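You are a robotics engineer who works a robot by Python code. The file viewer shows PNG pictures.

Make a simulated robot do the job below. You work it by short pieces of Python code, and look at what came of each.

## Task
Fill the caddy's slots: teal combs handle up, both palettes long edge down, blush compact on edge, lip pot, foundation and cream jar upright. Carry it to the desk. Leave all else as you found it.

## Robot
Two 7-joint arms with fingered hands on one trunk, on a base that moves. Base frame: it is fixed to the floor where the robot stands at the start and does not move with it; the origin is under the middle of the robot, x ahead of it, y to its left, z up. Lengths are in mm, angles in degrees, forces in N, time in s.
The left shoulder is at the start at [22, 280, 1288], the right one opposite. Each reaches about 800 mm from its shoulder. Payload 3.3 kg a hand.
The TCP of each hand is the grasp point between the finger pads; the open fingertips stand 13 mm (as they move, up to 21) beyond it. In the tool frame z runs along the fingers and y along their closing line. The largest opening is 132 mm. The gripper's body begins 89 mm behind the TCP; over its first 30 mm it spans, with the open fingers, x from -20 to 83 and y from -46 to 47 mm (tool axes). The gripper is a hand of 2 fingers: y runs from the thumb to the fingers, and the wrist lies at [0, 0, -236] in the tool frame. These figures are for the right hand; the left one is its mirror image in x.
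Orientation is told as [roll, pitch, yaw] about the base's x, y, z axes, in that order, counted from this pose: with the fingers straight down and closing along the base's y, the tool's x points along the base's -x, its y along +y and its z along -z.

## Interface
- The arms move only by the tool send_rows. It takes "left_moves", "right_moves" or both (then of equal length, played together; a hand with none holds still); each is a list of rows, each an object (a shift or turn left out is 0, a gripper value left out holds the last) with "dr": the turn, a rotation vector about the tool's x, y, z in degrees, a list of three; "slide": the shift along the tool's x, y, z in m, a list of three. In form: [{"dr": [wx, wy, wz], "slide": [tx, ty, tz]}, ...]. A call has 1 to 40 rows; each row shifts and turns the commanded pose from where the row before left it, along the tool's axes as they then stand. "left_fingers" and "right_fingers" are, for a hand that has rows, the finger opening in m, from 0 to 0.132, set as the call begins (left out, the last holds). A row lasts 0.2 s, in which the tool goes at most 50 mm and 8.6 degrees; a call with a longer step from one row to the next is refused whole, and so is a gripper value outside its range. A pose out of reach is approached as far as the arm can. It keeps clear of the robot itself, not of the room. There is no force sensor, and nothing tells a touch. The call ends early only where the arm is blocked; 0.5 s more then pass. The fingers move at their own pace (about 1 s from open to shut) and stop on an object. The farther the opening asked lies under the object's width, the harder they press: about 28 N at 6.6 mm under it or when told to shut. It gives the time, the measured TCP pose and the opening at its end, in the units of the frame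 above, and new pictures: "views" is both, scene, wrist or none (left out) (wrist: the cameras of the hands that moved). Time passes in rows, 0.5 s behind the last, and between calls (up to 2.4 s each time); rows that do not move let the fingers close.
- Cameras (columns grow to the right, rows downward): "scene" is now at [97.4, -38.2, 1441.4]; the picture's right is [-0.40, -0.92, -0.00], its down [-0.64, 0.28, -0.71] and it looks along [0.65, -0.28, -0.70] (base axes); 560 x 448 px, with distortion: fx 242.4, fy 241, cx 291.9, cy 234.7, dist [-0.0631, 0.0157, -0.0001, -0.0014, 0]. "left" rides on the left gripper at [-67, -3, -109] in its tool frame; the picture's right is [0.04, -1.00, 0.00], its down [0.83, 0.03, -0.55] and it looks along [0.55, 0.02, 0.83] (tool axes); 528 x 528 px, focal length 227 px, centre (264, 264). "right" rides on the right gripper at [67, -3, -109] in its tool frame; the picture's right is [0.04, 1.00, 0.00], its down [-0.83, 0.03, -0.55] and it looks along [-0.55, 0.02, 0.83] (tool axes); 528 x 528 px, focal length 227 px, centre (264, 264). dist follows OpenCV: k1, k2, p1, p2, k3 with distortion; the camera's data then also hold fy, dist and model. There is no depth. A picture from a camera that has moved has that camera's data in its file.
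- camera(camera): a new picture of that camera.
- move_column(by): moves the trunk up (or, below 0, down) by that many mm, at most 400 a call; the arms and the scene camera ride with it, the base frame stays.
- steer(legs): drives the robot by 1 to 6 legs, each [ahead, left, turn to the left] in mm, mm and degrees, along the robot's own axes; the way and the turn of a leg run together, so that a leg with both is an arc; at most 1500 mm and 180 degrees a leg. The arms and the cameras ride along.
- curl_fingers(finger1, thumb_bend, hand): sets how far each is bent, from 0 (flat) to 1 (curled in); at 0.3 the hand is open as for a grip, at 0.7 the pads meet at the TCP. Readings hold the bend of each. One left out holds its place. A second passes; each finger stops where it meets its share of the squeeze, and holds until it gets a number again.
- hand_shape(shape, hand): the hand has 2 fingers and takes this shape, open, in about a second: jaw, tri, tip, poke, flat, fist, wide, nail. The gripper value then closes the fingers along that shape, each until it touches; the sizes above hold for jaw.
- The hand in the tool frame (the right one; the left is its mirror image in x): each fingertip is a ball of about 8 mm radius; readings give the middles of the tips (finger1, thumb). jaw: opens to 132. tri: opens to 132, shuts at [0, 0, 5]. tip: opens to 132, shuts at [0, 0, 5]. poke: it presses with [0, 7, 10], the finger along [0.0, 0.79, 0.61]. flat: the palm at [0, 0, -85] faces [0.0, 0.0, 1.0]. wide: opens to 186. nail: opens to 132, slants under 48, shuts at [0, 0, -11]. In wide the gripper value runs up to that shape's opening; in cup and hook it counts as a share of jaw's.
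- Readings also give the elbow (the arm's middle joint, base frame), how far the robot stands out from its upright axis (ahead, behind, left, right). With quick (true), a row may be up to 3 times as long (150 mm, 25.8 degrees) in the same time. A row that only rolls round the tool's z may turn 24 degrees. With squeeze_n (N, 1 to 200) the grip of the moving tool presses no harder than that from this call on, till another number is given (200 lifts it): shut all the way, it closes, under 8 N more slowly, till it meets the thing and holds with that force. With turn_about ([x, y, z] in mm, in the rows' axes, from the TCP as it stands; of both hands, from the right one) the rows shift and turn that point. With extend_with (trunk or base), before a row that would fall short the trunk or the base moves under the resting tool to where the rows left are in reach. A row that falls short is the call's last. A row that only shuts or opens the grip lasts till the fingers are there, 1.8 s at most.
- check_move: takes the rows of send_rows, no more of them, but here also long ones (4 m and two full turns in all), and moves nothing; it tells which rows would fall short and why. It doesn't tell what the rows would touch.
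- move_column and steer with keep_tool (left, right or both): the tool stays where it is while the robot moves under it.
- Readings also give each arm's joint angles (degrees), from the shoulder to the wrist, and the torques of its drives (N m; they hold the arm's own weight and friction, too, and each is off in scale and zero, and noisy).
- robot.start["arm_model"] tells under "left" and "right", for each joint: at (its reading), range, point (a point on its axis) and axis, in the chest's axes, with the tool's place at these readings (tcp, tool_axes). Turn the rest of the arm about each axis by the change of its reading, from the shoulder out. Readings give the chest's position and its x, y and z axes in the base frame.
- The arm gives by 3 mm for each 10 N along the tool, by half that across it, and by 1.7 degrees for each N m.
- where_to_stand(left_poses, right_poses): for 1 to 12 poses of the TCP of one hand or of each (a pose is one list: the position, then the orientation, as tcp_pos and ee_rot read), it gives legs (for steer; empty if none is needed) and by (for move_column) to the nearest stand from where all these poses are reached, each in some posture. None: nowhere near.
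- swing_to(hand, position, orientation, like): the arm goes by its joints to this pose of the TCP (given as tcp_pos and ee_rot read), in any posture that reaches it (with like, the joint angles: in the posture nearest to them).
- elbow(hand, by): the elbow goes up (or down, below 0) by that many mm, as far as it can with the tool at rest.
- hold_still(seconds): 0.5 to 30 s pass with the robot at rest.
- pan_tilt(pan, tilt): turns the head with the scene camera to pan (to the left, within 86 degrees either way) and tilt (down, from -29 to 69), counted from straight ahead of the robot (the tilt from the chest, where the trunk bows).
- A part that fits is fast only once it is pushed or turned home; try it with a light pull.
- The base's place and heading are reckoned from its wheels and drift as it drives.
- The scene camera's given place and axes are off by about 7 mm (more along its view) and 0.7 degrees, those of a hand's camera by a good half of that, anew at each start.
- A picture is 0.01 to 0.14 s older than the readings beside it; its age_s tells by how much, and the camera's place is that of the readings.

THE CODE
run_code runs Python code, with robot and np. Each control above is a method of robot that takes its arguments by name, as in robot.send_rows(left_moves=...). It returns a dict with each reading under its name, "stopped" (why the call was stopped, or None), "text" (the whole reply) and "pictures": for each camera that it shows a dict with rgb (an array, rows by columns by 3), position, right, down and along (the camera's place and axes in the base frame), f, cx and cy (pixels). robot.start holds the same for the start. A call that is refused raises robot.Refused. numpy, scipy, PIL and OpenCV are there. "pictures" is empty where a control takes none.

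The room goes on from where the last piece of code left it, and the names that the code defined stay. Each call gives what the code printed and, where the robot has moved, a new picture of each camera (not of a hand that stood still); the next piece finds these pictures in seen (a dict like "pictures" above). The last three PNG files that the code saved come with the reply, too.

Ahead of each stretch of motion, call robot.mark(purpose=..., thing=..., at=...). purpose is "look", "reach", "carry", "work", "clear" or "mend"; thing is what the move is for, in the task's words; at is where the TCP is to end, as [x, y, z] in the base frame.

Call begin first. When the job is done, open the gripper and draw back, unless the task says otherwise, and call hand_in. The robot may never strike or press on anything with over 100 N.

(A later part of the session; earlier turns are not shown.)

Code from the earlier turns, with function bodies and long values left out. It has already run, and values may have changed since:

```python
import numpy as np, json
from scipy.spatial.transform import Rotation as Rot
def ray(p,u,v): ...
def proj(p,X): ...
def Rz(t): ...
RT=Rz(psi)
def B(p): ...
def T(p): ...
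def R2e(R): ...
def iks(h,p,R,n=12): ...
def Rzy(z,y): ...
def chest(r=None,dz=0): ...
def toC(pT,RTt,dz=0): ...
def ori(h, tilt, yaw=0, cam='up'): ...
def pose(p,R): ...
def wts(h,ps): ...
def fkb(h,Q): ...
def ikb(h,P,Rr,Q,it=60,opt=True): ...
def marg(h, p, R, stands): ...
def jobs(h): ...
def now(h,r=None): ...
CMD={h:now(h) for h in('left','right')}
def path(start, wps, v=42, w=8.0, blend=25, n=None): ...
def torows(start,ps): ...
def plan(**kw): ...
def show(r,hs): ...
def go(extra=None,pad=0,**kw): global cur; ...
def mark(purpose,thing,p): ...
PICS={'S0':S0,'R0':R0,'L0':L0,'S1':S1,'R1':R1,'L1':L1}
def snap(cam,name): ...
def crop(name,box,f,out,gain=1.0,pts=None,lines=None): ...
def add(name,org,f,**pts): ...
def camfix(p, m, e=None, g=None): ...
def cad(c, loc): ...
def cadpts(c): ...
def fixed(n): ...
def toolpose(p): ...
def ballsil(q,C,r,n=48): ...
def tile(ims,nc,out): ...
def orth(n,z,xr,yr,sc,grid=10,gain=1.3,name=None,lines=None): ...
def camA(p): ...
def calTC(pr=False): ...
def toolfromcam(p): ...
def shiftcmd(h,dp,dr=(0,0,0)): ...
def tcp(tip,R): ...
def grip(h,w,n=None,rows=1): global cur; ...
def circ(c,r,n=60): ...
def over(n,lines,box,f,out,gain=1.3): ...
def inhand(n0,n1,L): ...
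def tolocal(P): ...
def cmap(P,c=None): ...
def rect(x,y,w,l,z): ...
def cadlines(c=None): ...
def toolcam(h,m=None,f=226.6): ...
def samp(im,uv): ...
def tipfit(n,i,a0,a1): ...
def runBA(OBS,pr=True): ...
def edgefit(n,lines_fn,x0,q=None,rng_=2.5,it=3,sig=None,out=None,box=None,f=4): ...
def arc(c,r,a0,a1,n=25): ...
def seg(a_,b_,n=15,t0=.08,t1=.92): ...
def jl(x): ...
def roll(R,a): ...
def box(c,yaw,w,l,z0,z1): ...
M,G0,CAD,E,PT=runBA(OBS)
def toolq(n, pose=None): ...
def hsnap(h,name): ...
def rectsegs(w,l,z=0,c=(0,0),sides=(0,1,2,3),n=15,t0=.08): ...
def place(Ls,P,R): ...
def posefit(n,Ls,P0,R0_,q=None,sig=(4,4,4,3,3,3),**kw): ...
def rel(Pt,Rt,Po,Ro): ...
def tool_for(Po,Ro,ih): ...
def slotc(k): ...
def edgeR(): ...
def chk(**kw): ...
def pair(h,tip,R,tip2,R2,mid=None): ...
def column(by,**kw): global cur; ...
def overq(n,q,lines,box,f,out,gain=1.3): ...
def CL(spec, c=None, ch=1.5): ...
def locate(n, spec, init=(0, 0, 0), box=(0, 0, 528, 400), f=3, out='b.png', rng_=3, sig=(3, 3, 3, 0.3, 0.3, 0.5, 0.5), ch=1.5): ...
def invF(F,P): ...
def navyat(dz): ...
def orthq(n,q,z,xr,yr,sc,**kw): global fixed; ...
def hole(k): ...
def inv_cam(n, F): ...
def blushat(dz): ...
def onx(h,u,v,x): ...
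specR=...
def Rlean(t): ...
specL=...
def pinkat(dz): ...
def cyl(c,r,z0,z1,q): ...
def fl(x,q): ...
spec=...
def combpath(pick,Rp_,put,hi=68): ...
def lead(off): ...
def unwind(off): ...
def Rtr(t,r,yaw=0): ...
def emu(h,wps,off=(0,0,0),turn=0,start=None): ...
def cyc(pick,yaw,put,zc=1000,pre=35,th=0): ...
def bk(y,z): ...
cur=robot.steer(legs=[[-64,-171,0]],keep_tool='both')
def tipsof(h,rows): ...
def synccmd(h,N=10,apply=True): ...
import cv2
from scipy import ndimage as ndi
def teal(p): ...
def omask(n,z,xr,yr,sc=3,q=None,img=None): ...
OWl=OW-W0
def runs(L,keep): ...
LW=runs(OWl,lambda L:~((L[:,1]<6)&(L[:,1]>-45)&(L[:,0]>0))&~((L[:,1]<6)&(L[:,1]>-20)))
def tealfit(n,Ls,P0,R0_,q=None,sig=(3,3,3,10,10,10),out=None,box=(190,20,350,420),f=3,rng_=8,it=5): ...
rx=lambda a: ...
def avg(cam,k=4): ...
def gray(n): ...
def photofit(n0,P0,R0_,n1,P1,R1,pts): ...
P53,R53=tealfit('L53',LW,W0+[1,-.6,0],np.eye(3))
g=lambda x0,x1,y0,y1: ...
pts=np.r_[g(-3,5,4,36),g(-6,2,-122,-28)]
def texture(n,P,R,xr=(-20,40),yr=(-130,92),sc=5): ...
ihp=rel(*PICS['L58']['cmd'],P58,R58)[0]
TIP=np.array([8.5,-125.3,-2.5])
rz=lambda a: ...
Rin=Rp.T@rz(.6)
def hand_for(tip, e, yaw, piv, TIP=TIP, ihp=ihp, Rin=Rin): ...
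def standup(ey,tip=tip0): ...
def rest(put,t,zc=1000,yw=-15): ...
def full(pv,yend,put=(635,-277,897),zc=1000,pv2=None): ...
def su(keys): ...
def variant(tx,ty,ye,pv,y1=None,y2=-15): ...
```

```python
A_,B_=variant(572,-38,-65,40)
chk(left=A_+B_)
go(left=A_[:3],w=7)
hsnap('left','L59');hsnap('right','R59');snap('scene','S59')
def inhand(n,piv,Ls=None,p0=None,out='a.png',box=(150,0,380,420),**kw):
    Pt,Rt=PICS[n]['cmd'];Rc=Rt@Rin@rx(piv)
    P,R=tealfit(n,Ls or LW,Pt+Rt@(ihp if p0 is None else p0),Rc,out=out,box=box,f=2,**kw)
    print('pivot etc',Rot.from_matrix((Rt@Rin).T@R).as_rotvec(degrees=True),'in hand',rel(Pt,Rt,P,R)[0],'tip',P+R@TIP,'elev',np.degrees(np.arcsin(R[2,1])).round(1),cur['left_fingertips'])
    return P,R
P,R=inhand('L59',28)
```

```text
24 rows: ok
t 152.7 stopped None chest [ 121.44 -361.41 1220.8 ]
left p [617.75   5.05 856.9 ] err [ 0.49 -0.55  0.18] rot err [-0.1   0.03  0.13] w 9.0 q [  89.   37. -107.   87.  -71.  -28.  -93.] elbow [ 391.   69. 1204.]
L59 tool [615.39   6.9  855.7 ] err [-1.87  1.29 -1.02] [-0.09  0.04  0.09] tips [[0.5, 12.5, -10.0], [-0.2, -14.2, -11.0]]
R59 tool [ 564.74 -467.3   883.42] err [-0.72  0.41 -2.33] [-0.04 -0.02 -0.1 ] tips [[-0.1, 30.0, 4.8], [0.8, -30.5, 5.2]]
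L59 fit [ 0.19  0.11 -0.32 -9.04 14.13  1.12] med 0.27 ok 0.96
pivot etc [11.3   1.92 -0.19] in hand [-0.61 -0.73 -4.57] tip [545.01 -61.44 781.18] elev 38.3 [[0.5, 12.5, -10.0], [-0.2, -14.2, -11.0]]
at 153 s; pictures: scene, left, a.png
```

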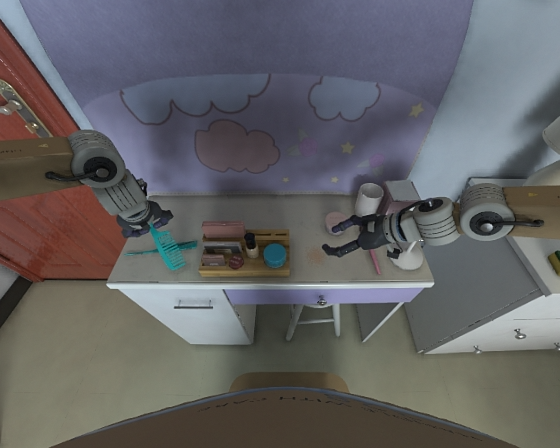

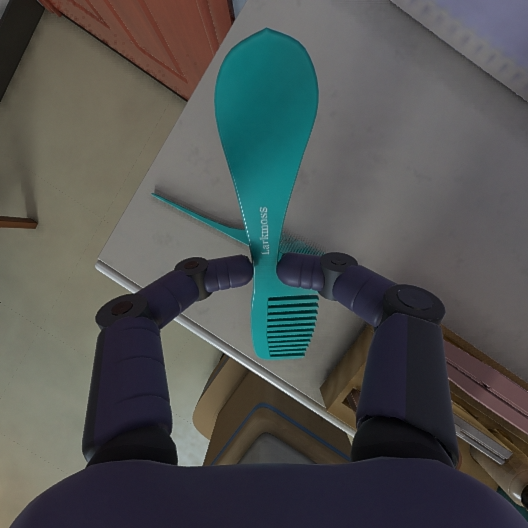

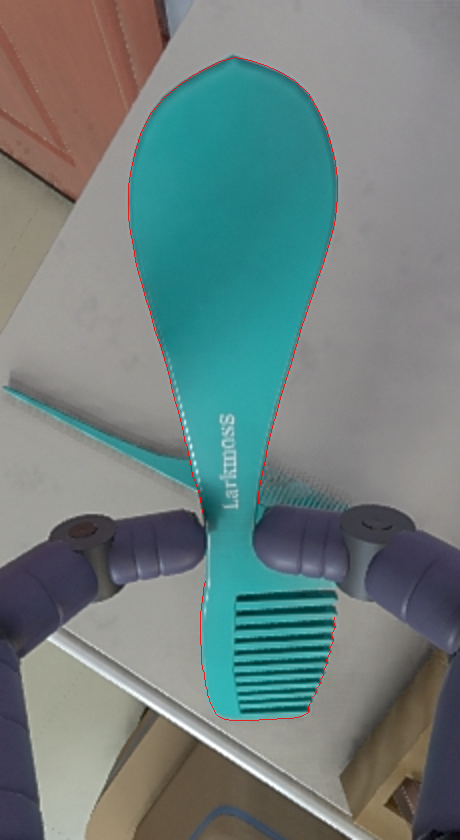

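```python
ihW=rel(*PICS['L59']['cmd'],P,R)
for a in (-3,-2,-1,0,1,2,3,4):
    L=OWl@rz(a).T;lo=L[:,1].min();k=L[:,1]<lo+48;print(a,L[k,0].min().round(1),L[k,0].max().round(1),np.ptp(L[k,0]).round(1),end=' | ')
print()
RV=np.array([[0,-1,0],[0,0,1],[-1,0,0]],float).T   # comb upright, teeth to the right, top face to the robot
def comb_at(tip,ih,TIP=TIP,a=1.0,lean=0):
    Rc=Rot.from_euler('y',lean,degrees=True).as_matrix()@RV@rz(a);return tool_for(np.array(tip,float)-Rc@TIP,Rc,ih)
OBS={'pal':((621,-241,790),(640,-129,861)),'found':((572,-277,790),(599,-250,868)),'navy':((587,-230,790),(600,-130,824)),'blush':((545,-185,780),(565,-130,818)),'rear':((611,-365,756),(647.5,-122,815.8)),'jar':((539,-355,780),(599,-295,816)),'front':((529,-365,756),(611,-122,788))}
def bdist(P,b): return np.linalg.norm(np.maximum(np.maximum(np.array(b[0])-P,P-np.array(b[1])),0),axis=1).min()
def handpts(w=14):
    # nail-shaped hand: points with radii
    c=[]
    for s in (1,-1):
        J=[np.array([0,s*w,-11.]),np.array([0,s*(w+22),-18.]),np.array([0,s*(w+38),-48.]),np.array([0,s*36,-95.])]
        for i in range(3):
            for t in np.linspace(0,1,5): c.append(np.r_[J[i]+(J[i+1]-J[i])*t,(9,12,14)[i]])
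    for z in (-110,-140,-180,-236): c.append([0,0,z,48])
    c.append([-65,0,-112,22])
    return np.array(c)
def clear(ps,ih,out,obs=OBS,w=14):
    H=handpts(w);res={}
    for i,(p,Rt) in enumerate(ps):
        C=(out@ih[1].T+ih[0])@Rt.T+p if out is not None else None;Hh=H[:,:3]@Rt.T+p
        for k,b in obs.items():
            d=np.linalg.norm(np.maximum(np.maximum(np.array(b[0])-Hh,Hh-np.array(b[1])),0),axis=1)-H[:,3]
            for nm,v in (('comb',bdist(C,b) if C is not None else 999),('hand',d.min())):
                if v<res.get((nm,k),(999,))[0]: res[nm,k]=(round(float(v),1),i)
    print({k:v for k,v in res.items() if v[0]<35})
hov=comb_at((630.4,-285.2,828),ihW);print(hov[0],np.degrees(np.arccos(-hov[1][2,2])))
top=comb_at((636,-285.2,868),ihW,lean=4)
tr=[(np.array([635,-50,935.]),ori('left',38,15,'up')),(np.array([655,-160,1000.]),ori('left',52,-15,'up')),(np.array([655,-262,1010.]),ori('left',68,-10,'up')),top,hov]
ps=chk(left=tr);clear(ps['left'],ihW,OWl)
print(emu('left',tr+[comb_at((630.4,-285.2,770),ihW)]));clear([comb_at((630.4,-285.2,770),ihW)],ihW,None)
```

```text
-3 -21.1 28.1 49.2 | -2 -19.3 29.3 48.6 | -1 -17.6 30.7 48.3 | 0 -16.0 32.1 48.0 | 1 -14.4 33.4 47.9 | 2 -12.9 34.8 47.7 | 3 -11.6 36.2 47.8 | 4 -10.3 37.5 47.8 | 
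[ 632.29 -273.94  951.65] 78.74059914886207
13 rows: ok
{('comb', 'pal'): (19.2, 12), ('comb', 'found'): (28.9, 12), ('comb', 'rear'): (12.4, 12), ('comb', 'jar'): (31.4, 12)}
ok
{('hand', 'pal'): (24.9, 0), ('hand', 'found'): (18.9, 0)}
at 153 s; pictures: scene
```

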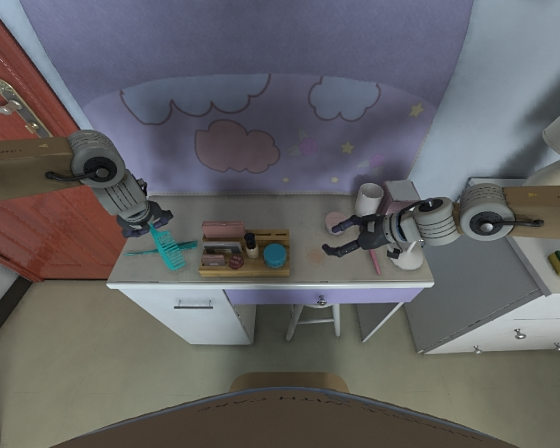

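```python
TIP=np.array([7.3,-125.3,-2.5])
hov=comb_at((630.4,-285.2,828),ihW);top=comb_at((636,-285.2,868),ihW,lean=4)
tr=tr[:3]+[top,(*hov,25)]
go(left=tr,v=36,w=6.5,pad=1)
hsnap('left','L60');hsnap('right','R60');snap('scene','S60')
P,R=inhand('L60',11.3)
a=overq('L60',toolq('L60'),cadlines(),(180,270,380,440),5,'b.png')
b=crop('R60',(200,170,360,330),6,'c.png',gain=1.5)
```

```text
t 157.0 stopped None chest [ 121.66 -362.5  1217.4 ]
left p [ 631.67 -274.66  949.1 ] err [-0.62 -0.72 -2.55] rot err [ 0.15  0.3  -0.08] w 8.7 q [  82.    9. -118.  104.  -43.  -95. -111.] elbow [ 424.  -67. 1159.]
L60 tool [ 630.41 -275.25  950.26] err [-1.88 -1.32 -1.39] [ 0.18  0.27 -0.08] tips [[0.5, 12.5, -10.0], [-0.2, -14.2, -11.0]]
R60 tool [ 564.85 -467.69  885.04] err [-0.6   0.01 -0.71] [ 0.07  0.08 -0.02] tips [[-0.1, 30.0, 4.8], [0.8, -30.5, 5.2]]
L60 fit [ 1.26 -0.16  0.23 -0.18 -3.75 -0.5 ] med 0.2 ok 1.0
pivot etc [15.04 -0.6  -0.  ] in hand [-1.03 -0.8  -3.75] tip [ 639.1  -285.46  828.75] elev 86.0 [[0.5, 12.5, -10.0], [-0.2, -14.2, -11.0]]
at 157 s; pictures: scene, left, a.png, b.png, c.png
```

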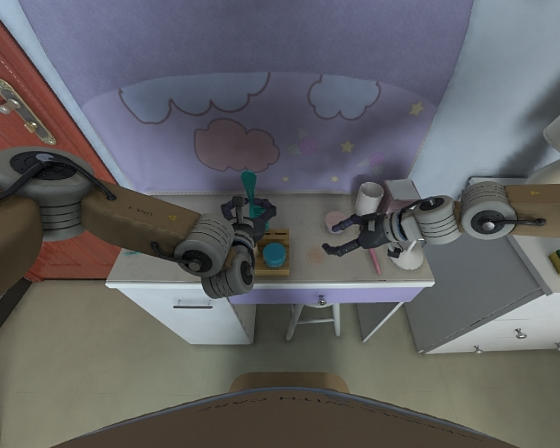

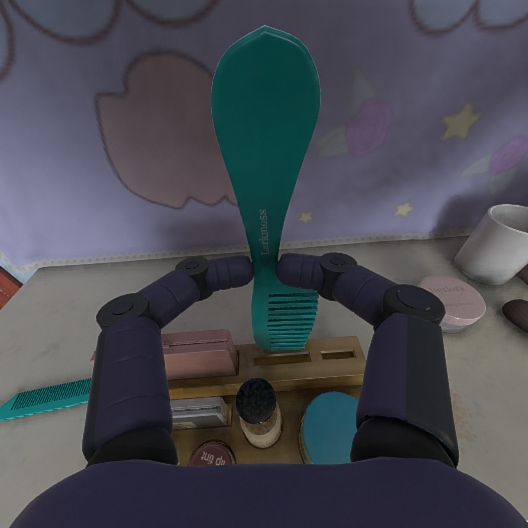

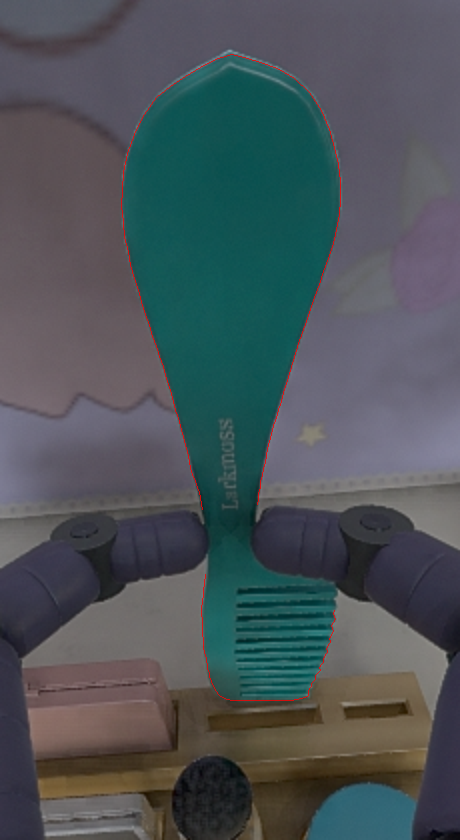

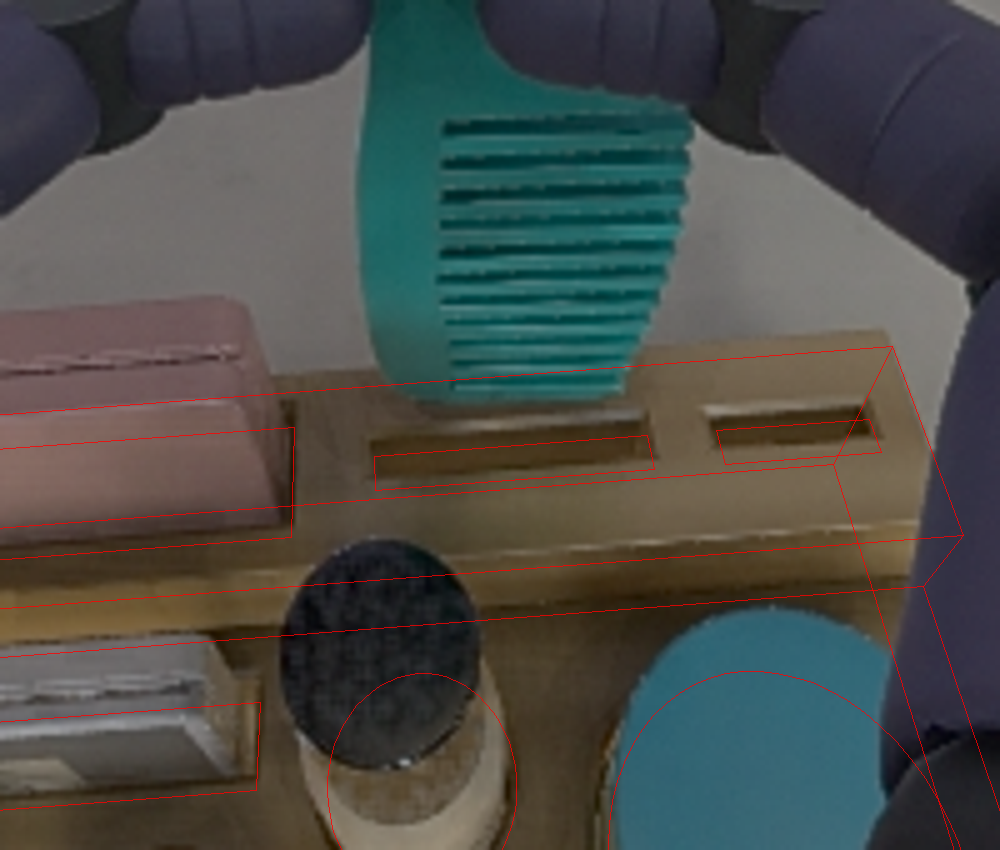

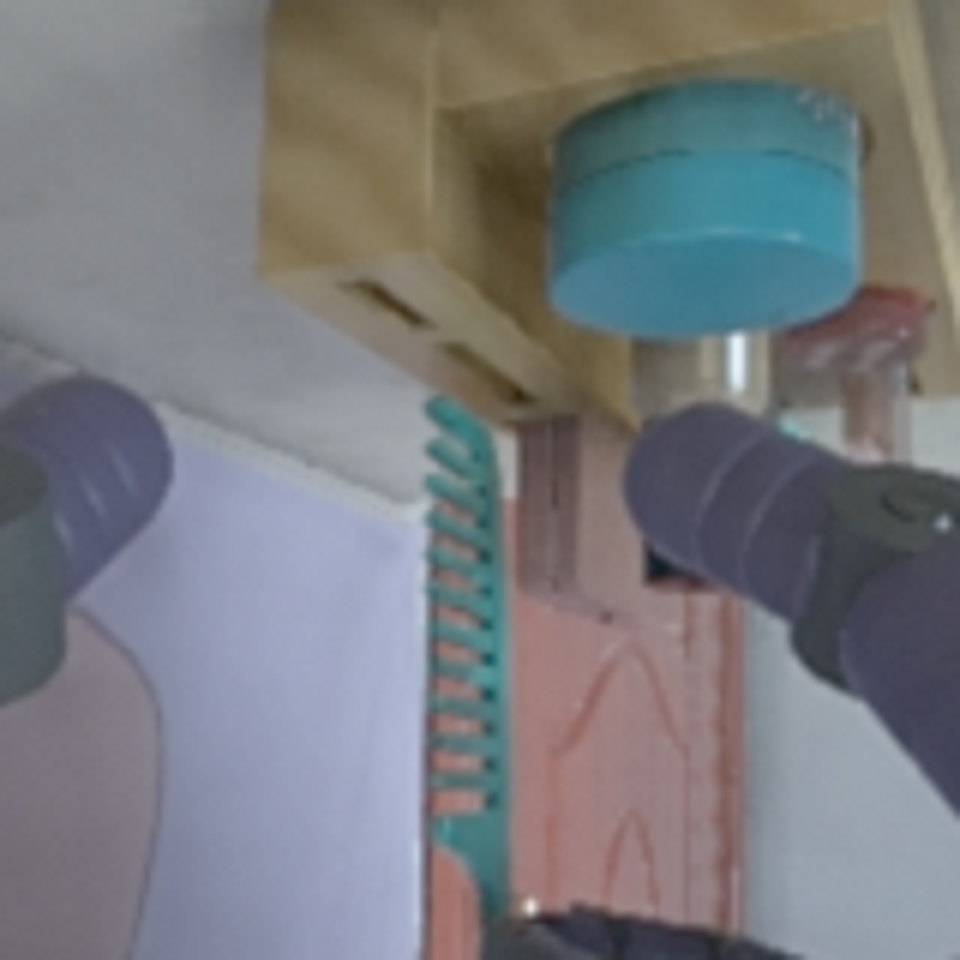

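```python
import pprint
print(spec,specL,specR,list(cadpts(CAD).items()))
```

```text
[('cFL', 'cFR', 0.03, 0.7, 25), ('bFL', 'cFL', 0.1, 0.9, 6), ('cFL', 'cML', 0.02, 0.25, 4), ('uFR', 'uBR', 0.1, 0.9, 6), ('uBL', 'uBR', 0.62, 0.97, 10), ('cMR', 'uFR', 0.4, 0.9, 5), ('o_found', 110, 290), ('o_jar', 100, 220), ('o_lip', 100, 150)] [('bFL', 'bBL', 0.05, 0.95, 12), ('bBL', 'uBL', 0.1, 0.9, 8), ('uBL', 'uBR', 0.02, 0.1, 4), ('cFL', 'cFR', 0.05, 0.95, 20), ('uFR', 'uBR', 0.1, 0.9, 5), ('cFR', 'cMR', 0.02, 0.15, 3), ('pink', 'F', 0.5, 0.95)] [('uBL', 'uBR', 0.03, 0.3, 10), ('uBL', 'uBR', 0.6, 0.97, 10), ('uFL', 'uBL', 0.1, 0.9, 6), ('uFR', 'uBR', 0.1, 0.9, 6), ('cFR', 'cMR', 0.1, 0.9, 6), ('cFL', 'cML', 0.5, 0.7, 4), ('uFL', 'uFR', 0.03, 0.3, 8), ('tail', 'F'), ('cFL', 'cFR', 0.88, 0.98, 5)] [('bFL', array([ 528.97, -122.08,  757.21])), ('bFR', array([ 529.87, -364.98,  757.21])), ('bBL', array([ 647.51, -121.64,  757.21])), ('bBR', array([ 648.41, -364.54,  757.21])), ('cFL', array([ 528.97, -122.08,  787.8 ])), ('cFR', array([ 529.87, -364.98,  787.8 ])), ('cML', array([ 610.91, -121.77,  787.8 ])), ('cMR', array([ 611.81, -364.68,  787.8 ])), ('uFL', array([ 610.91, -121.77,  815.79])), ('uFR', array([ 611.81, -364.68,  815.79])), ('uBL', array([ 647.51, -121.64,  815.79])), ('uBR', array([ 648.41, -364.54,  815.79]))]
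at 157 s; pictures: none, as the robot has not moved
```

```python
sL=[('uBL','uBR',.52,.57,5),('uBL','uBR',.82,.98,10),('uFR','uBR',.1,.9,8),('uFL','uFR',.25,.48,10),('uFL','uFR',.7,.95,10),('wide','F'),('wide','L'),('wide','R'),('tail','F'),('tail','B'),('tail','L'),('tail','R')]
FL,xL=locate('L60',sL,init=(2,0,2),box=(180,300,380,420),f=5,out='a.png',rng_=3)
print('slot in L',FL(slotc('wide')))
P60,R60=inhand('L60',15,out=None)
sR=[('bBR','uBR',.1,.9,10),('bFR','bBR',.05,.95,14),('bFR','cFR',.1,.9,6),('cFR','cMR',.1,.9,8),('uFR','uBR',.1,.9,6),('uBL','uBR',.55,.97,10),('cFL','cFR',.3,.97,12)]
FR,xR=locate('R60',sR,box=(230,130,380,300),f=6,out='b.png')
qR=toolq('R60');print('slot in R',FR(slotc('wide')))
sh=FR(slotc('wide'))-FL(slotc('wide'))
faces=[OWl@R60.T+P60+sh,(OWl+[0,0,-4.5])@R60.T+P60+sh]
overq('R60',qR,faces+[FR(L) for L in CL([('wide','F',0,1),('wide','B',0,1)],ch=0)],(250,205,310,325),9,'c.png',gain=1.5)
```

```text
fit [ 7.88 -0.24 -6.54 -0.02 -7.66  0.04  1.09] med 0.3045620154616856 ok 0.91
slot in L [ 634.28 -285.    814.49]
L60 fit [ 1.26 -0.16  0.23 -0.04 -0.06 -0.58] med 0.2 ok 1.0
pivot etc [15.04 -0.59 -0.  ] in hand [-1.03 -0.8  -3.76] tip [ 639.1  -285.45  828.75] elev 86.0 [[0.5, 12.5, -10.0], [-0.2, -14.2, -11.0]]
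fit [-0.3  -0.11  1.23 -0.14  0.25 -0.01  1.5 ] med 0.172859143533058 ok 0.94
slot in R [ 630.38 -284.85  816.94]
at 157 s; pictures: a.png, b.png, c.png
```

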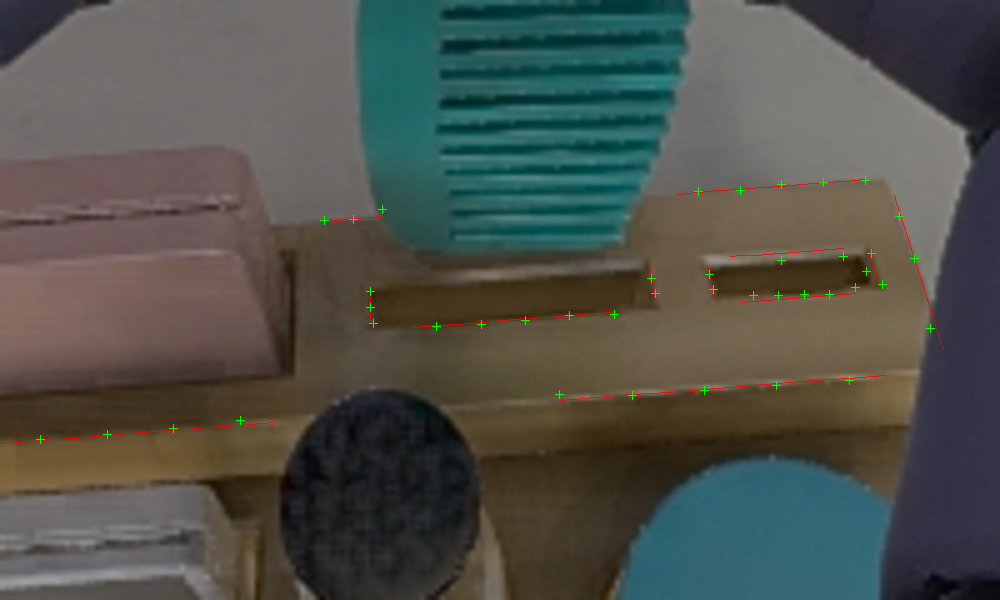

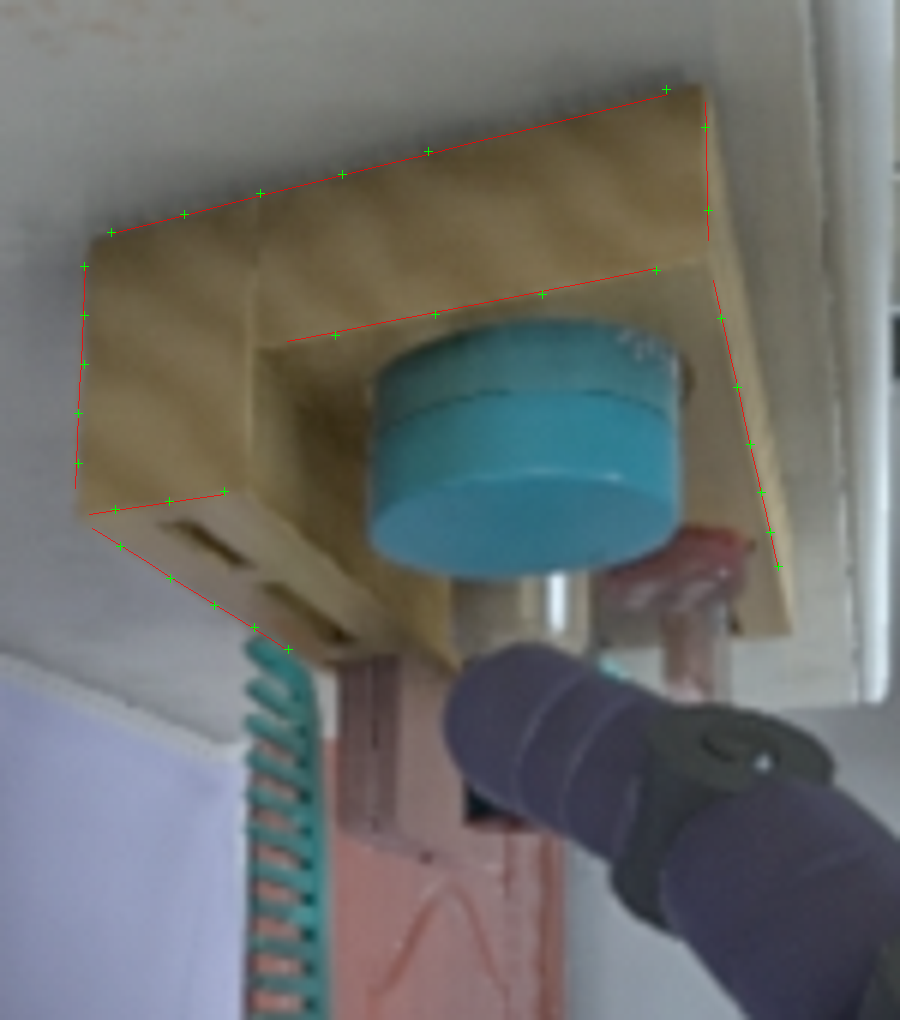

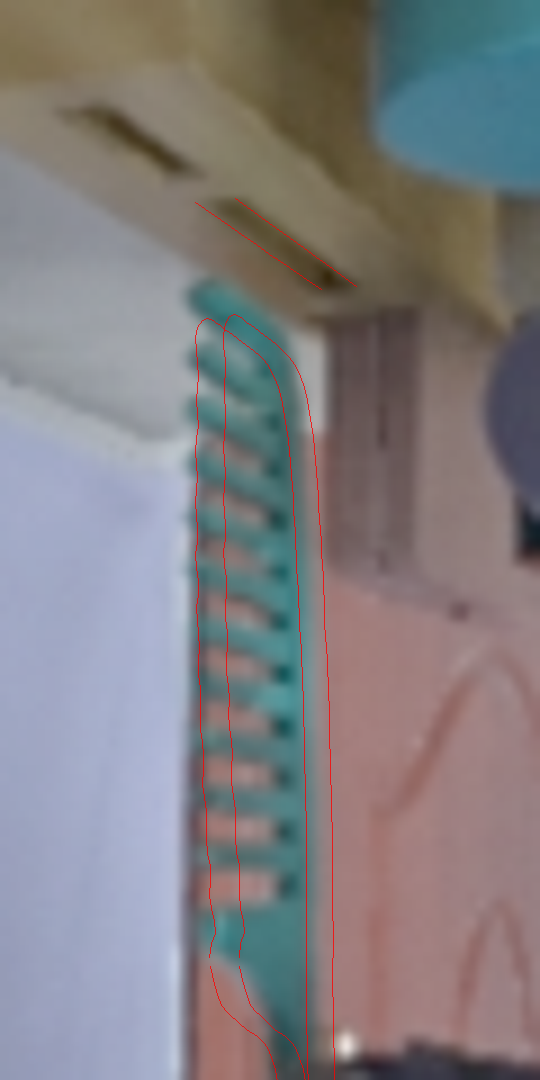

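```python
def onY(q,u,v,Y):
    o,d=ray(q,u,v);o=T(o);d=RT.T@d;return o+d*(Y-o[1])/d[1]
FL,xL=locate('L60',sL,init=(2,0,2),box=(180,300,380,420),f=5,out='a.png',rng_=3,sig=(2,2,.3,.05,.03,.3,.5))
print('slot in L',FL(slotc('wide')))
def sidefit(n,P,R,Ls,t=4.6,box=(250,205,310,330),f=9,out='c.png',q=None,sig=(4,1,4,.5,3,1),mask=None):
    # render the comb as a slab and match its teal silhouette
    q=q or toolq(n);tt=teal(PICS[n])[box[1]:box[3],box[0]:box[2]];S=6
    def rend(x):
        Rr=Rot.from_rotvec(x[3:6],degrees=True).as_matrix()@R;im=np.zeros((tt.shape[0]*S,tt.shape[1]*S),np.uint8)
        c=P+R@TIP+x[:3]
        for zz in np.linspace(0,-t,7):
            for L in Ls:
                uv=(proj(q,B((L+[0,0,zz]-TIP)@Rr.T+c))-box[:2]+.5)*S-.5
                cv2.fillPoly(im,[np.round(uv*16).astype(np.int32)],255,cv2.LINE_AA,4)
        return ndi.gaussian_filter(cv2.resize(im.astype(np.float32)/255,tt.shape[::-1],interpolation=cv2.INTER_AREA),.6)
    return rend,tt
for (u,v),loc in (((207,297),(27.3,-122.5,-2.3)),((203,357),(27.6,-112.5,-2.3)),((205,925),(32,-29.5,-2.3))):
    pm=P60+R60@np.array(loc);pr=onY(qR,250+u/9-.5,205+v/9-.5,pm[1]+.35);print(pm,pr,pr-pm)
crop('R60',(255,215,305,345),9,'c.png',gain=1.5)
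```

```text
fit [ 2.29  0.18  1.95  0.   -0.    0.43  1.23] med 0.28810972722474076 ok 0.87
slot in L [ 633.17 -284.31  817.73]
[ 637.85 -305.34  832.02] [ 634.42 -304.99  829.91] [-3.44  0.35 -2.11]
[ 637.19 -305.37  842.  ] [ 634.82 -305.02  839.31] [-2.37  0.35 -2.69]
[ 631.6  -307.49  924.91] [ 631.29 -307.14  924.53] [-0.31  0.35 -0.38]
at 157 s; pictures: a.png, c.png
```

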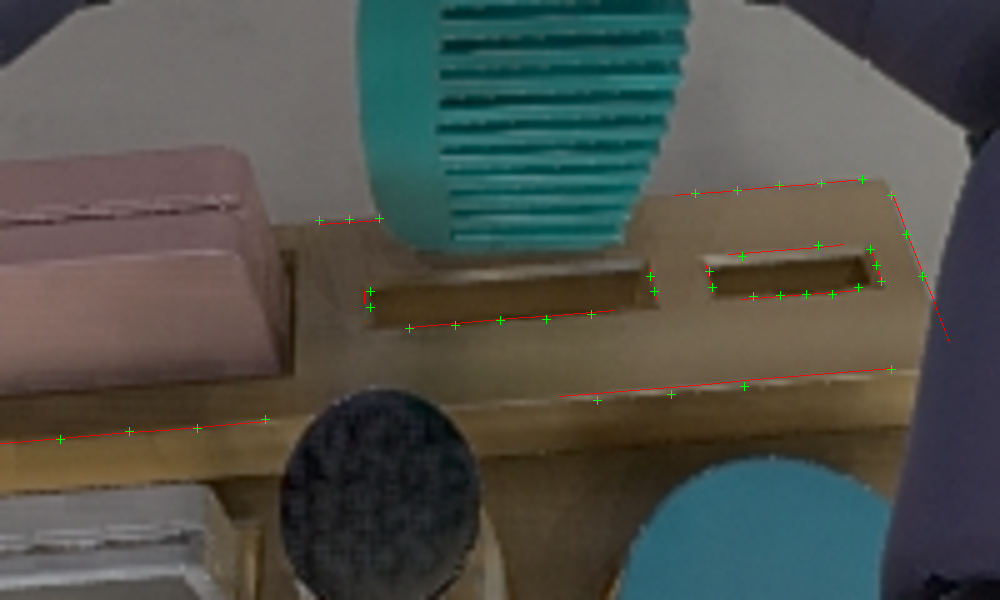

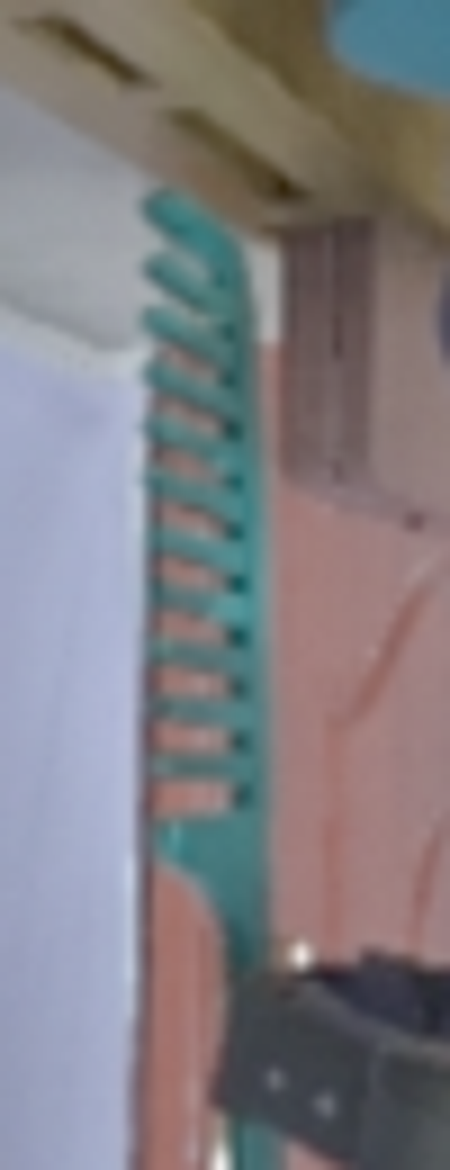

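```python
LW2=runs(OWl,lambda L:~((L[:,1]<6)&(L[:,1]>-45)&(L[:,0]>0))&~((L[:,1]<6)&(L[:,1]>-20))&(L[:,1]<70))
Pb,Rb=inhand('L60',14,Ls=LW2,out=None)
Pp,Rq=photofit('L53',P53,R53,'L60',Pb,Rb,pts);Pt,Rt=PICS['L60']['cmd'];print('photo',Rot.from_matrix((Rt@Rin).T@Rq).as_rotvec(degrees=True),rel(Pt,Rt,Pp,Rq)[0],Pp+Rq@TIP)
t=teal(PICS['R60']);sp=OWl[(OWl[:,0]<0)&(OWl[:,1]<-10)&(OWl[:,1]>-112)];sp=sp[np.argsort(sp[:,1])][::6]
for s in sp:
    pm=Pb+Rb@s;u,v=proj(qR,B(pm))[0];row=t[int(round(v)),274:295];k=np.nonzero(row>.5)[0].max();ue=274+k+(row[k]-.5)/(row[k]-row[k+1])
    pr=onY(qR,ue,v,pm[1]);print(s[1].round(),pm.round(1),'spine top face X',pr[0].round(1))
```

```text
L60 fit [ 0.96 -0.16  0.65 -0.07 -1.12 -0.52] med 0.23 ok 1.0
pivot etc [15.11 -0.55 -0.01] in hand [-1.39 -0.81 -4.14] tip [ 638.95 -285.43  829.18] elev 85.9 [[0.5, 12.5, -10.0], [-0.2, -14.2, -11.0]]
cost 1.4753069951141102 [-1.23  0.03 -0.62 -0.59 -0.8   1.37]
photo [15.97  0.76  0.64] [-0.55 -0.83 -5.22] [ 639.74 -286.41  828.84]
-112.0 [ 636.5 -263.1  841.9] spine top face X 636.0
-100.0 [ 635.8 -261.7  853.9] spine top face X 635.9
-88.0 [ 635.  -261.1  865.8] spine top face X 634.4
-76.0 [ 634.2 -261.1  877.8] spine top face X 633.5
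-64.0 [ 633.3 -261.3  889.8] spine top face X 633.2
-52.0 [ 632.5 -262.1  901.8] spine top face X 632.7
-40.0 [ 631.7 -263.   913.8] spine top face X 631.9
-28.0 [ 630.8 -264.9  925.8] spine top face X 631.4
-16.0 [ 629.9 -266.5  937.8] spine top face X 630.8
at 157 s; pictures: none, as the robot has not moved
```

```python
ihW=rel(*PICS['L60']['cmd'],Pb,Rb)
def comb_at(tip,ih,TIP=None,a=1.0,lean=0,yaw=0):
    TIP=globals()['TIP'] if TIP is None else TIP
    Rc=rz(yaw)@Rot.from_euler('y',lean,degrees=True).as_matrix()@RV@rz(a);return tool_for(np.array(tip,float)-Rc@TIP,Rc,ih)
w=comb_at((633.1,-284.7,821),ihW,yaw=1.4);print(w[0],CMD['left'][0])
go(left=[(*w,6)],w=3,pad=1)
hsnap('left','L61');hsnap('right','R61')
P,R=inhand('L61',15,Ls=LW2,out=None)
FL,xL=locate('L61',[s for s in sL if s!=('uBL','uBR',.52,.57,5)],init=(2,0,2),box=(215,310,365,400),f=7,out='a.png',rng_=3,sig=(2,2,.3,.05,.03,.3,.5));print('slot in L',FL(slotc('wide')))
crop('L61',(235,320,335,385),10,'b.png',gain=1.6)
crop('R61',(255,210,305,270),16,'c.png',gain=1.6)
```

```text
[ 633.98 -274.33  943.75] [ 632.29 -273.94  951.65]
t 158.8 stopped None chest [ 121.69 -362.6  1217.4 ]
left p [ 634.3  -275.34  944.2 ] err [ 0.32 -1.01  0.45] rot err [-0.05 -0.06  0.16] w 8.6 q [  75.   10. -107.  101.  -44.  -95. -119.] elbow [ 418.  -60. 1132.]
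L61 tool [ 633.52 -275.89  945.49] err [-0.45 -1.55  1.74] [-0.08  0.09  0.1 ] tips [[0.5, 12.5, -10.0], [-0.2, -14.2, -11.0]]
R61 tool [ 564.89 -467.79  885.05] err [-0.57 -0.08 -0.7 ] [ 0.07  0.08 -0.02] tips [[-0.1, 30.0, 4.8], [0.8, -30.5, 5.2]]
L61 fit [ 1.01 -0.13  0.69 -0.01 -0.13 -0.81] med 0.21 ok 1.0
pivot etc [15.12 -0.8  -0.09] in hand [-1.5  -0.84 -4.16] tip [ 633.08 -284.63  821.1 ] elev 89.1 [[0.5, 12.5, -10.0], [-0.2, -14.2, -11.0]]
fit [ 0.17  1.81  1.82  0.01  0.   -0.05  0.98] med 0.4199604404173869 ok 0.91
slot in L [ 630.68 -283.03  817.6 ]
at 159 s; pictures: scene, left, a.png, b.png, c.png
```

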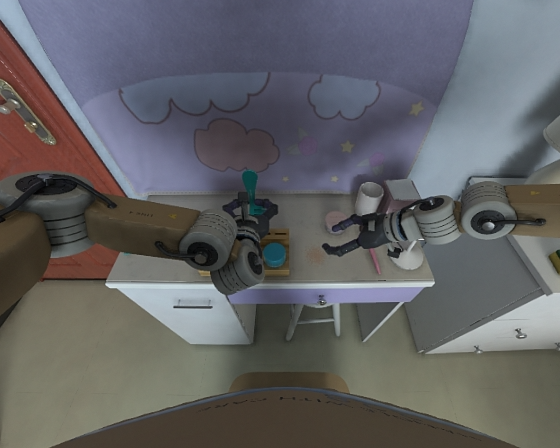

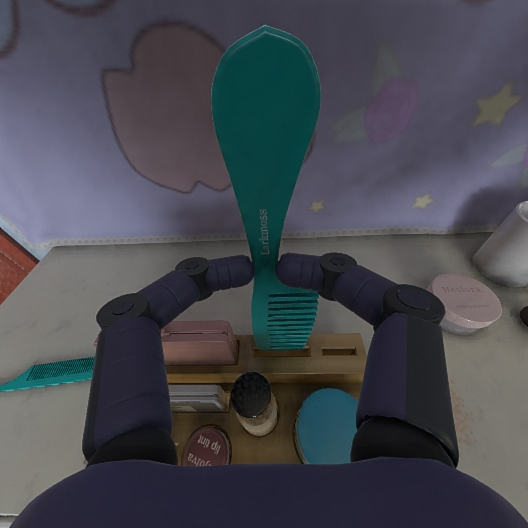

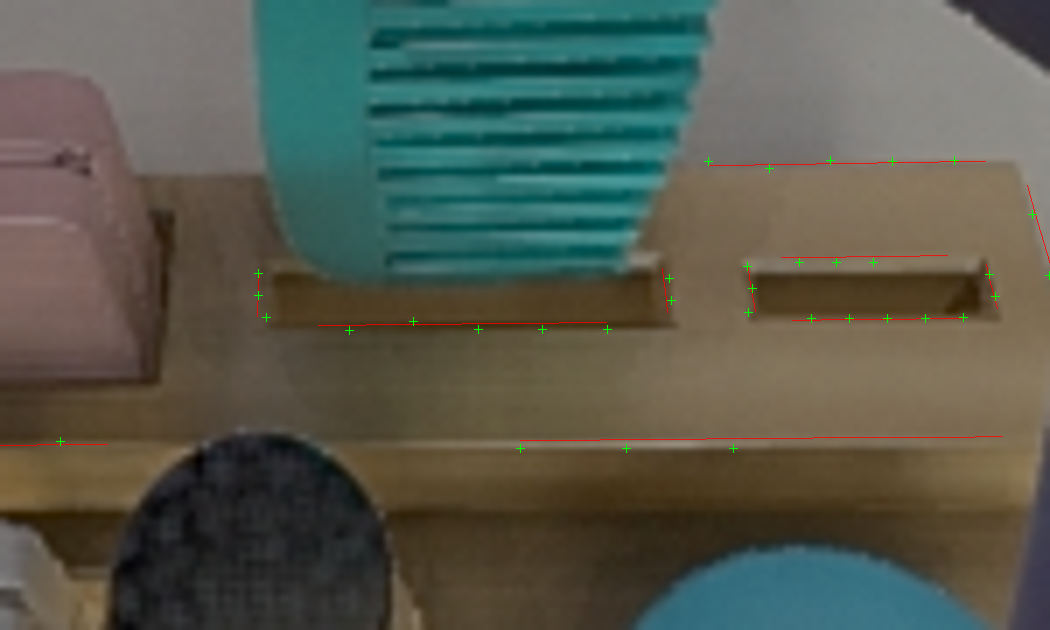

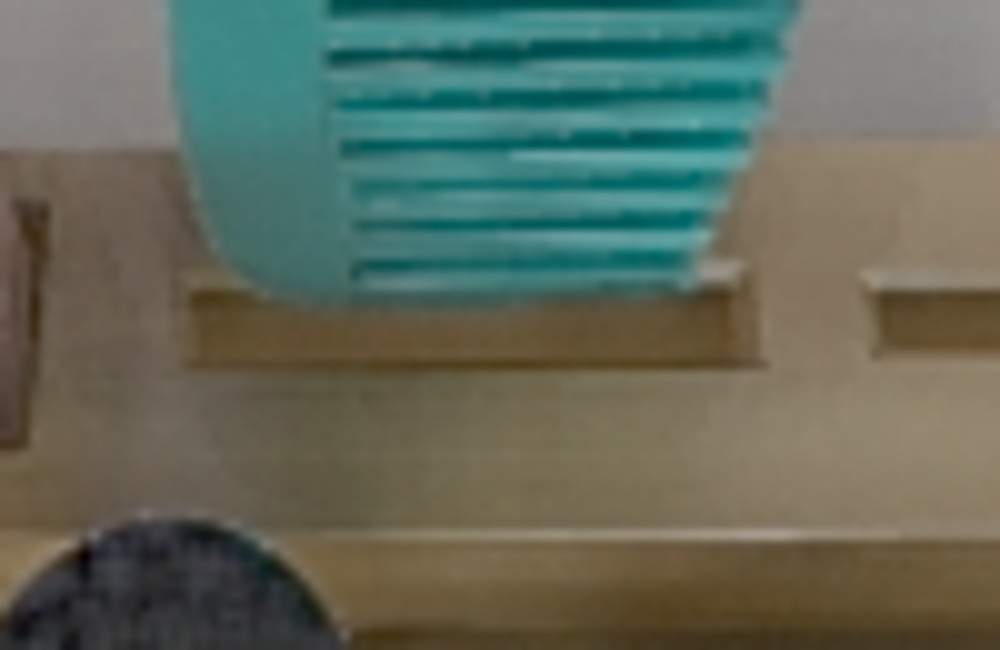

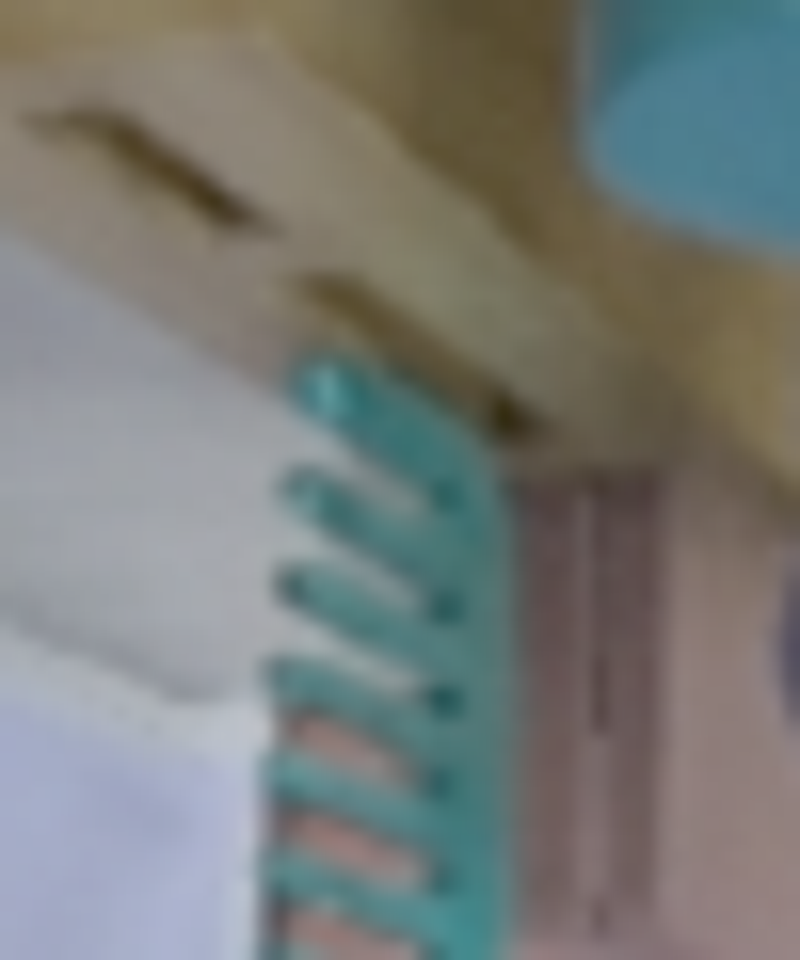

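```python
FR,xR=locate('R61',sR,box=(230,130,380,300),f=6,out=None);qR=toolq('R61');sRr=FR(slotc('wide'));print(sRr)
dY=sRr[1]-FL(slotc('wide'))[1]
pm=P+R@np.array((27.3,-122.5,-2.3));print(pm-FL(slotc('wide')),onY(qR,255+327/16-.5,210+385/16-.5,pm[1]+dY)-sRr)
t=teal(PICS['R61'])
for s in sp:
    pm=P+R@s;u,v=proj(qR,B(pm))[0];row=t[int(round(v)),274:295];k=np.nonzero(row>.5)[0].max();ue=274+k+(row[k]-.5)/(row[k]-row[k+1])
    pr=onY(qR,ue,v,pm[1]+dY);print(s[1].round(),(pm-FL(slotc('wide'))).round(1),'spine top face X',(pr[0]-sRr[0]).round(1))
faces=[(OWl+[0,0,z])@R.T+P+sRr-FL(slotc('wide')) for z in (0,-4.6)]
overq('R61',qR,faces+[FR(L) for L in CL([('wide','F',0,1),('wide','B',0,1)],ch=0)],(255,210,305,270),16,'c.png',gain=1.6)
```

```text
fit [-0.28 -0.2   1.28  0.   -0.07 -0.03  1.5 ] med 0.1474794202352264 ok 0.98
[ 630.22 -285.03  817.11]
[  2.6  -21.55   6.63] [ -0.02 -21.55   8.03]
-112.0 [-0.5 20.5 16.6] spine top face X -0.9
-100.0 [-0.6 21.7 28.6] spine top face X -0.8
-88.0 [-0.6 22.2 40.6] spine top face X -0.9
-76.0 [-0.6 22.1 52.6] spine top face X -0.5
-64.0 [-0.6 21.7 64.6] spine top face X -0.1
-52.0 [-0.6 20.8 76.6] spine top face X -0.1
-40.0 [-0.5 19.7 88.6] spine top face X 0.0
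-28.0 [ -0.5  17.8 100.7] spine top face X 0.8
-16.0 [ -0.5  16.  112.7] spine top face X 0.9
at 159 s; pictures: c.png
```

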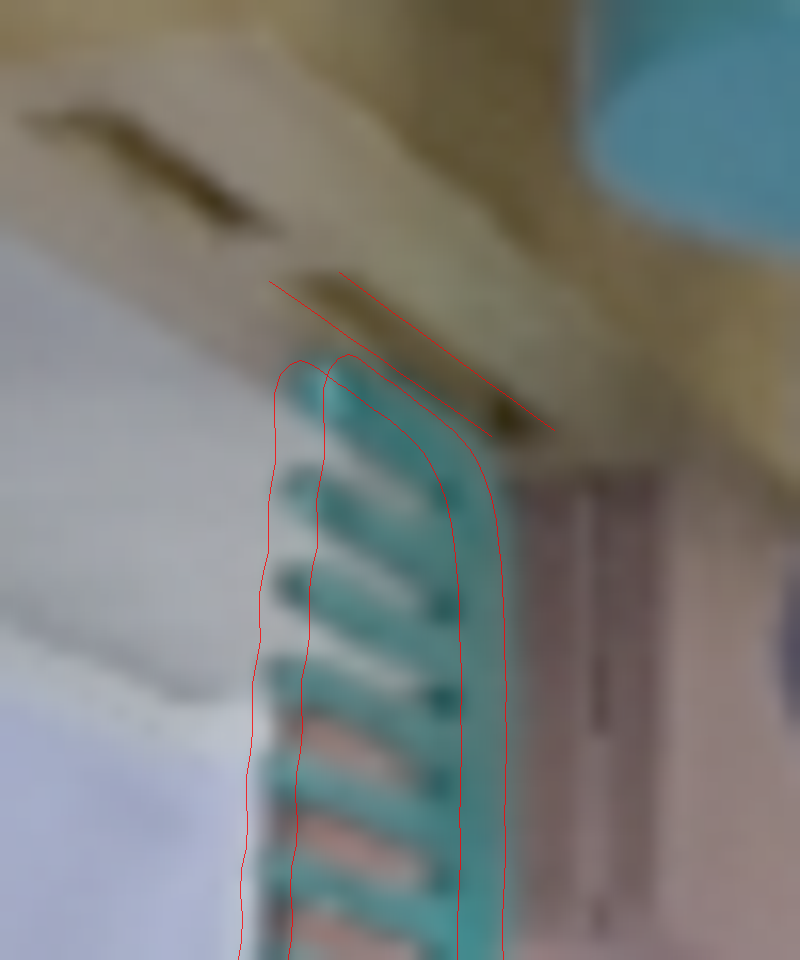

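```python
p,Rt=CMD['left'];p1=p+[-1.5,1.4,-1]
go(left=[(p1,Rt,3),(p1+[0,0,-18],Rt,6)])
hsnap('left','L62');hsnap('right','R62')
LW3=runs(OWl,lambda L:~((L[:,1]<6)&(L[:,1]>-45)&(L[:,0]>0))&~((L[:,1]<6)&(L[:,1]>-20))&(L[:,1]<70)&(L[:,1]>-100))
P,R=inhand('L62',15,Ls=LW3,out=None)
crop('L62',(235,300,335,385),10,'b.png',gain=1.6)
crop('R62',(255,210,305,270),16,'c.png',gain=1.6)
```

```text
t 160.7 stopped None chest [ 121.69 -362.6  1217.4 ]
left p [ 631.26 -274.17  924.3 ] err [-1.22 -1.24 -0.45] rot err [-0.08 -0.06  0.16] w 8.6 q [  76.    8. -113.   99.  -43.  -94. -115.] elbow [ 418.  -67. 1130.]
L62 tool [ 631.8  -273.59  924.83] err [-0.68 -0.66  0.08] [-0.14  0.06  0.16] tips [[-0.2, 12.9, -11.4], [-0.2, -14.2, -11.0]]
R62 tool [ 564.89 -467.79  885.05] err [-0.56 -0.08 -0.69] [ 0.08  0.08 -0.02] tips [[-0.1, 30.0, 4.8], [0.8, -30.5, 5.2]]
L62 fit [ 1.25 -0.16  0.1  -0.07  0.24 -0.54] med 0.21 ok 1.0
pivot etc [14.75 -0.54 -0.01] in hand [-0.99 -0.88 -3.78] tip [ 631.05 -283.37  801.5 ] elev 88.9 [[-0.2, 12.9, -11.4], [-0.2, -14.2, -11.0]]
at 161 s; pictures: scene, left, b.png, c.png
```

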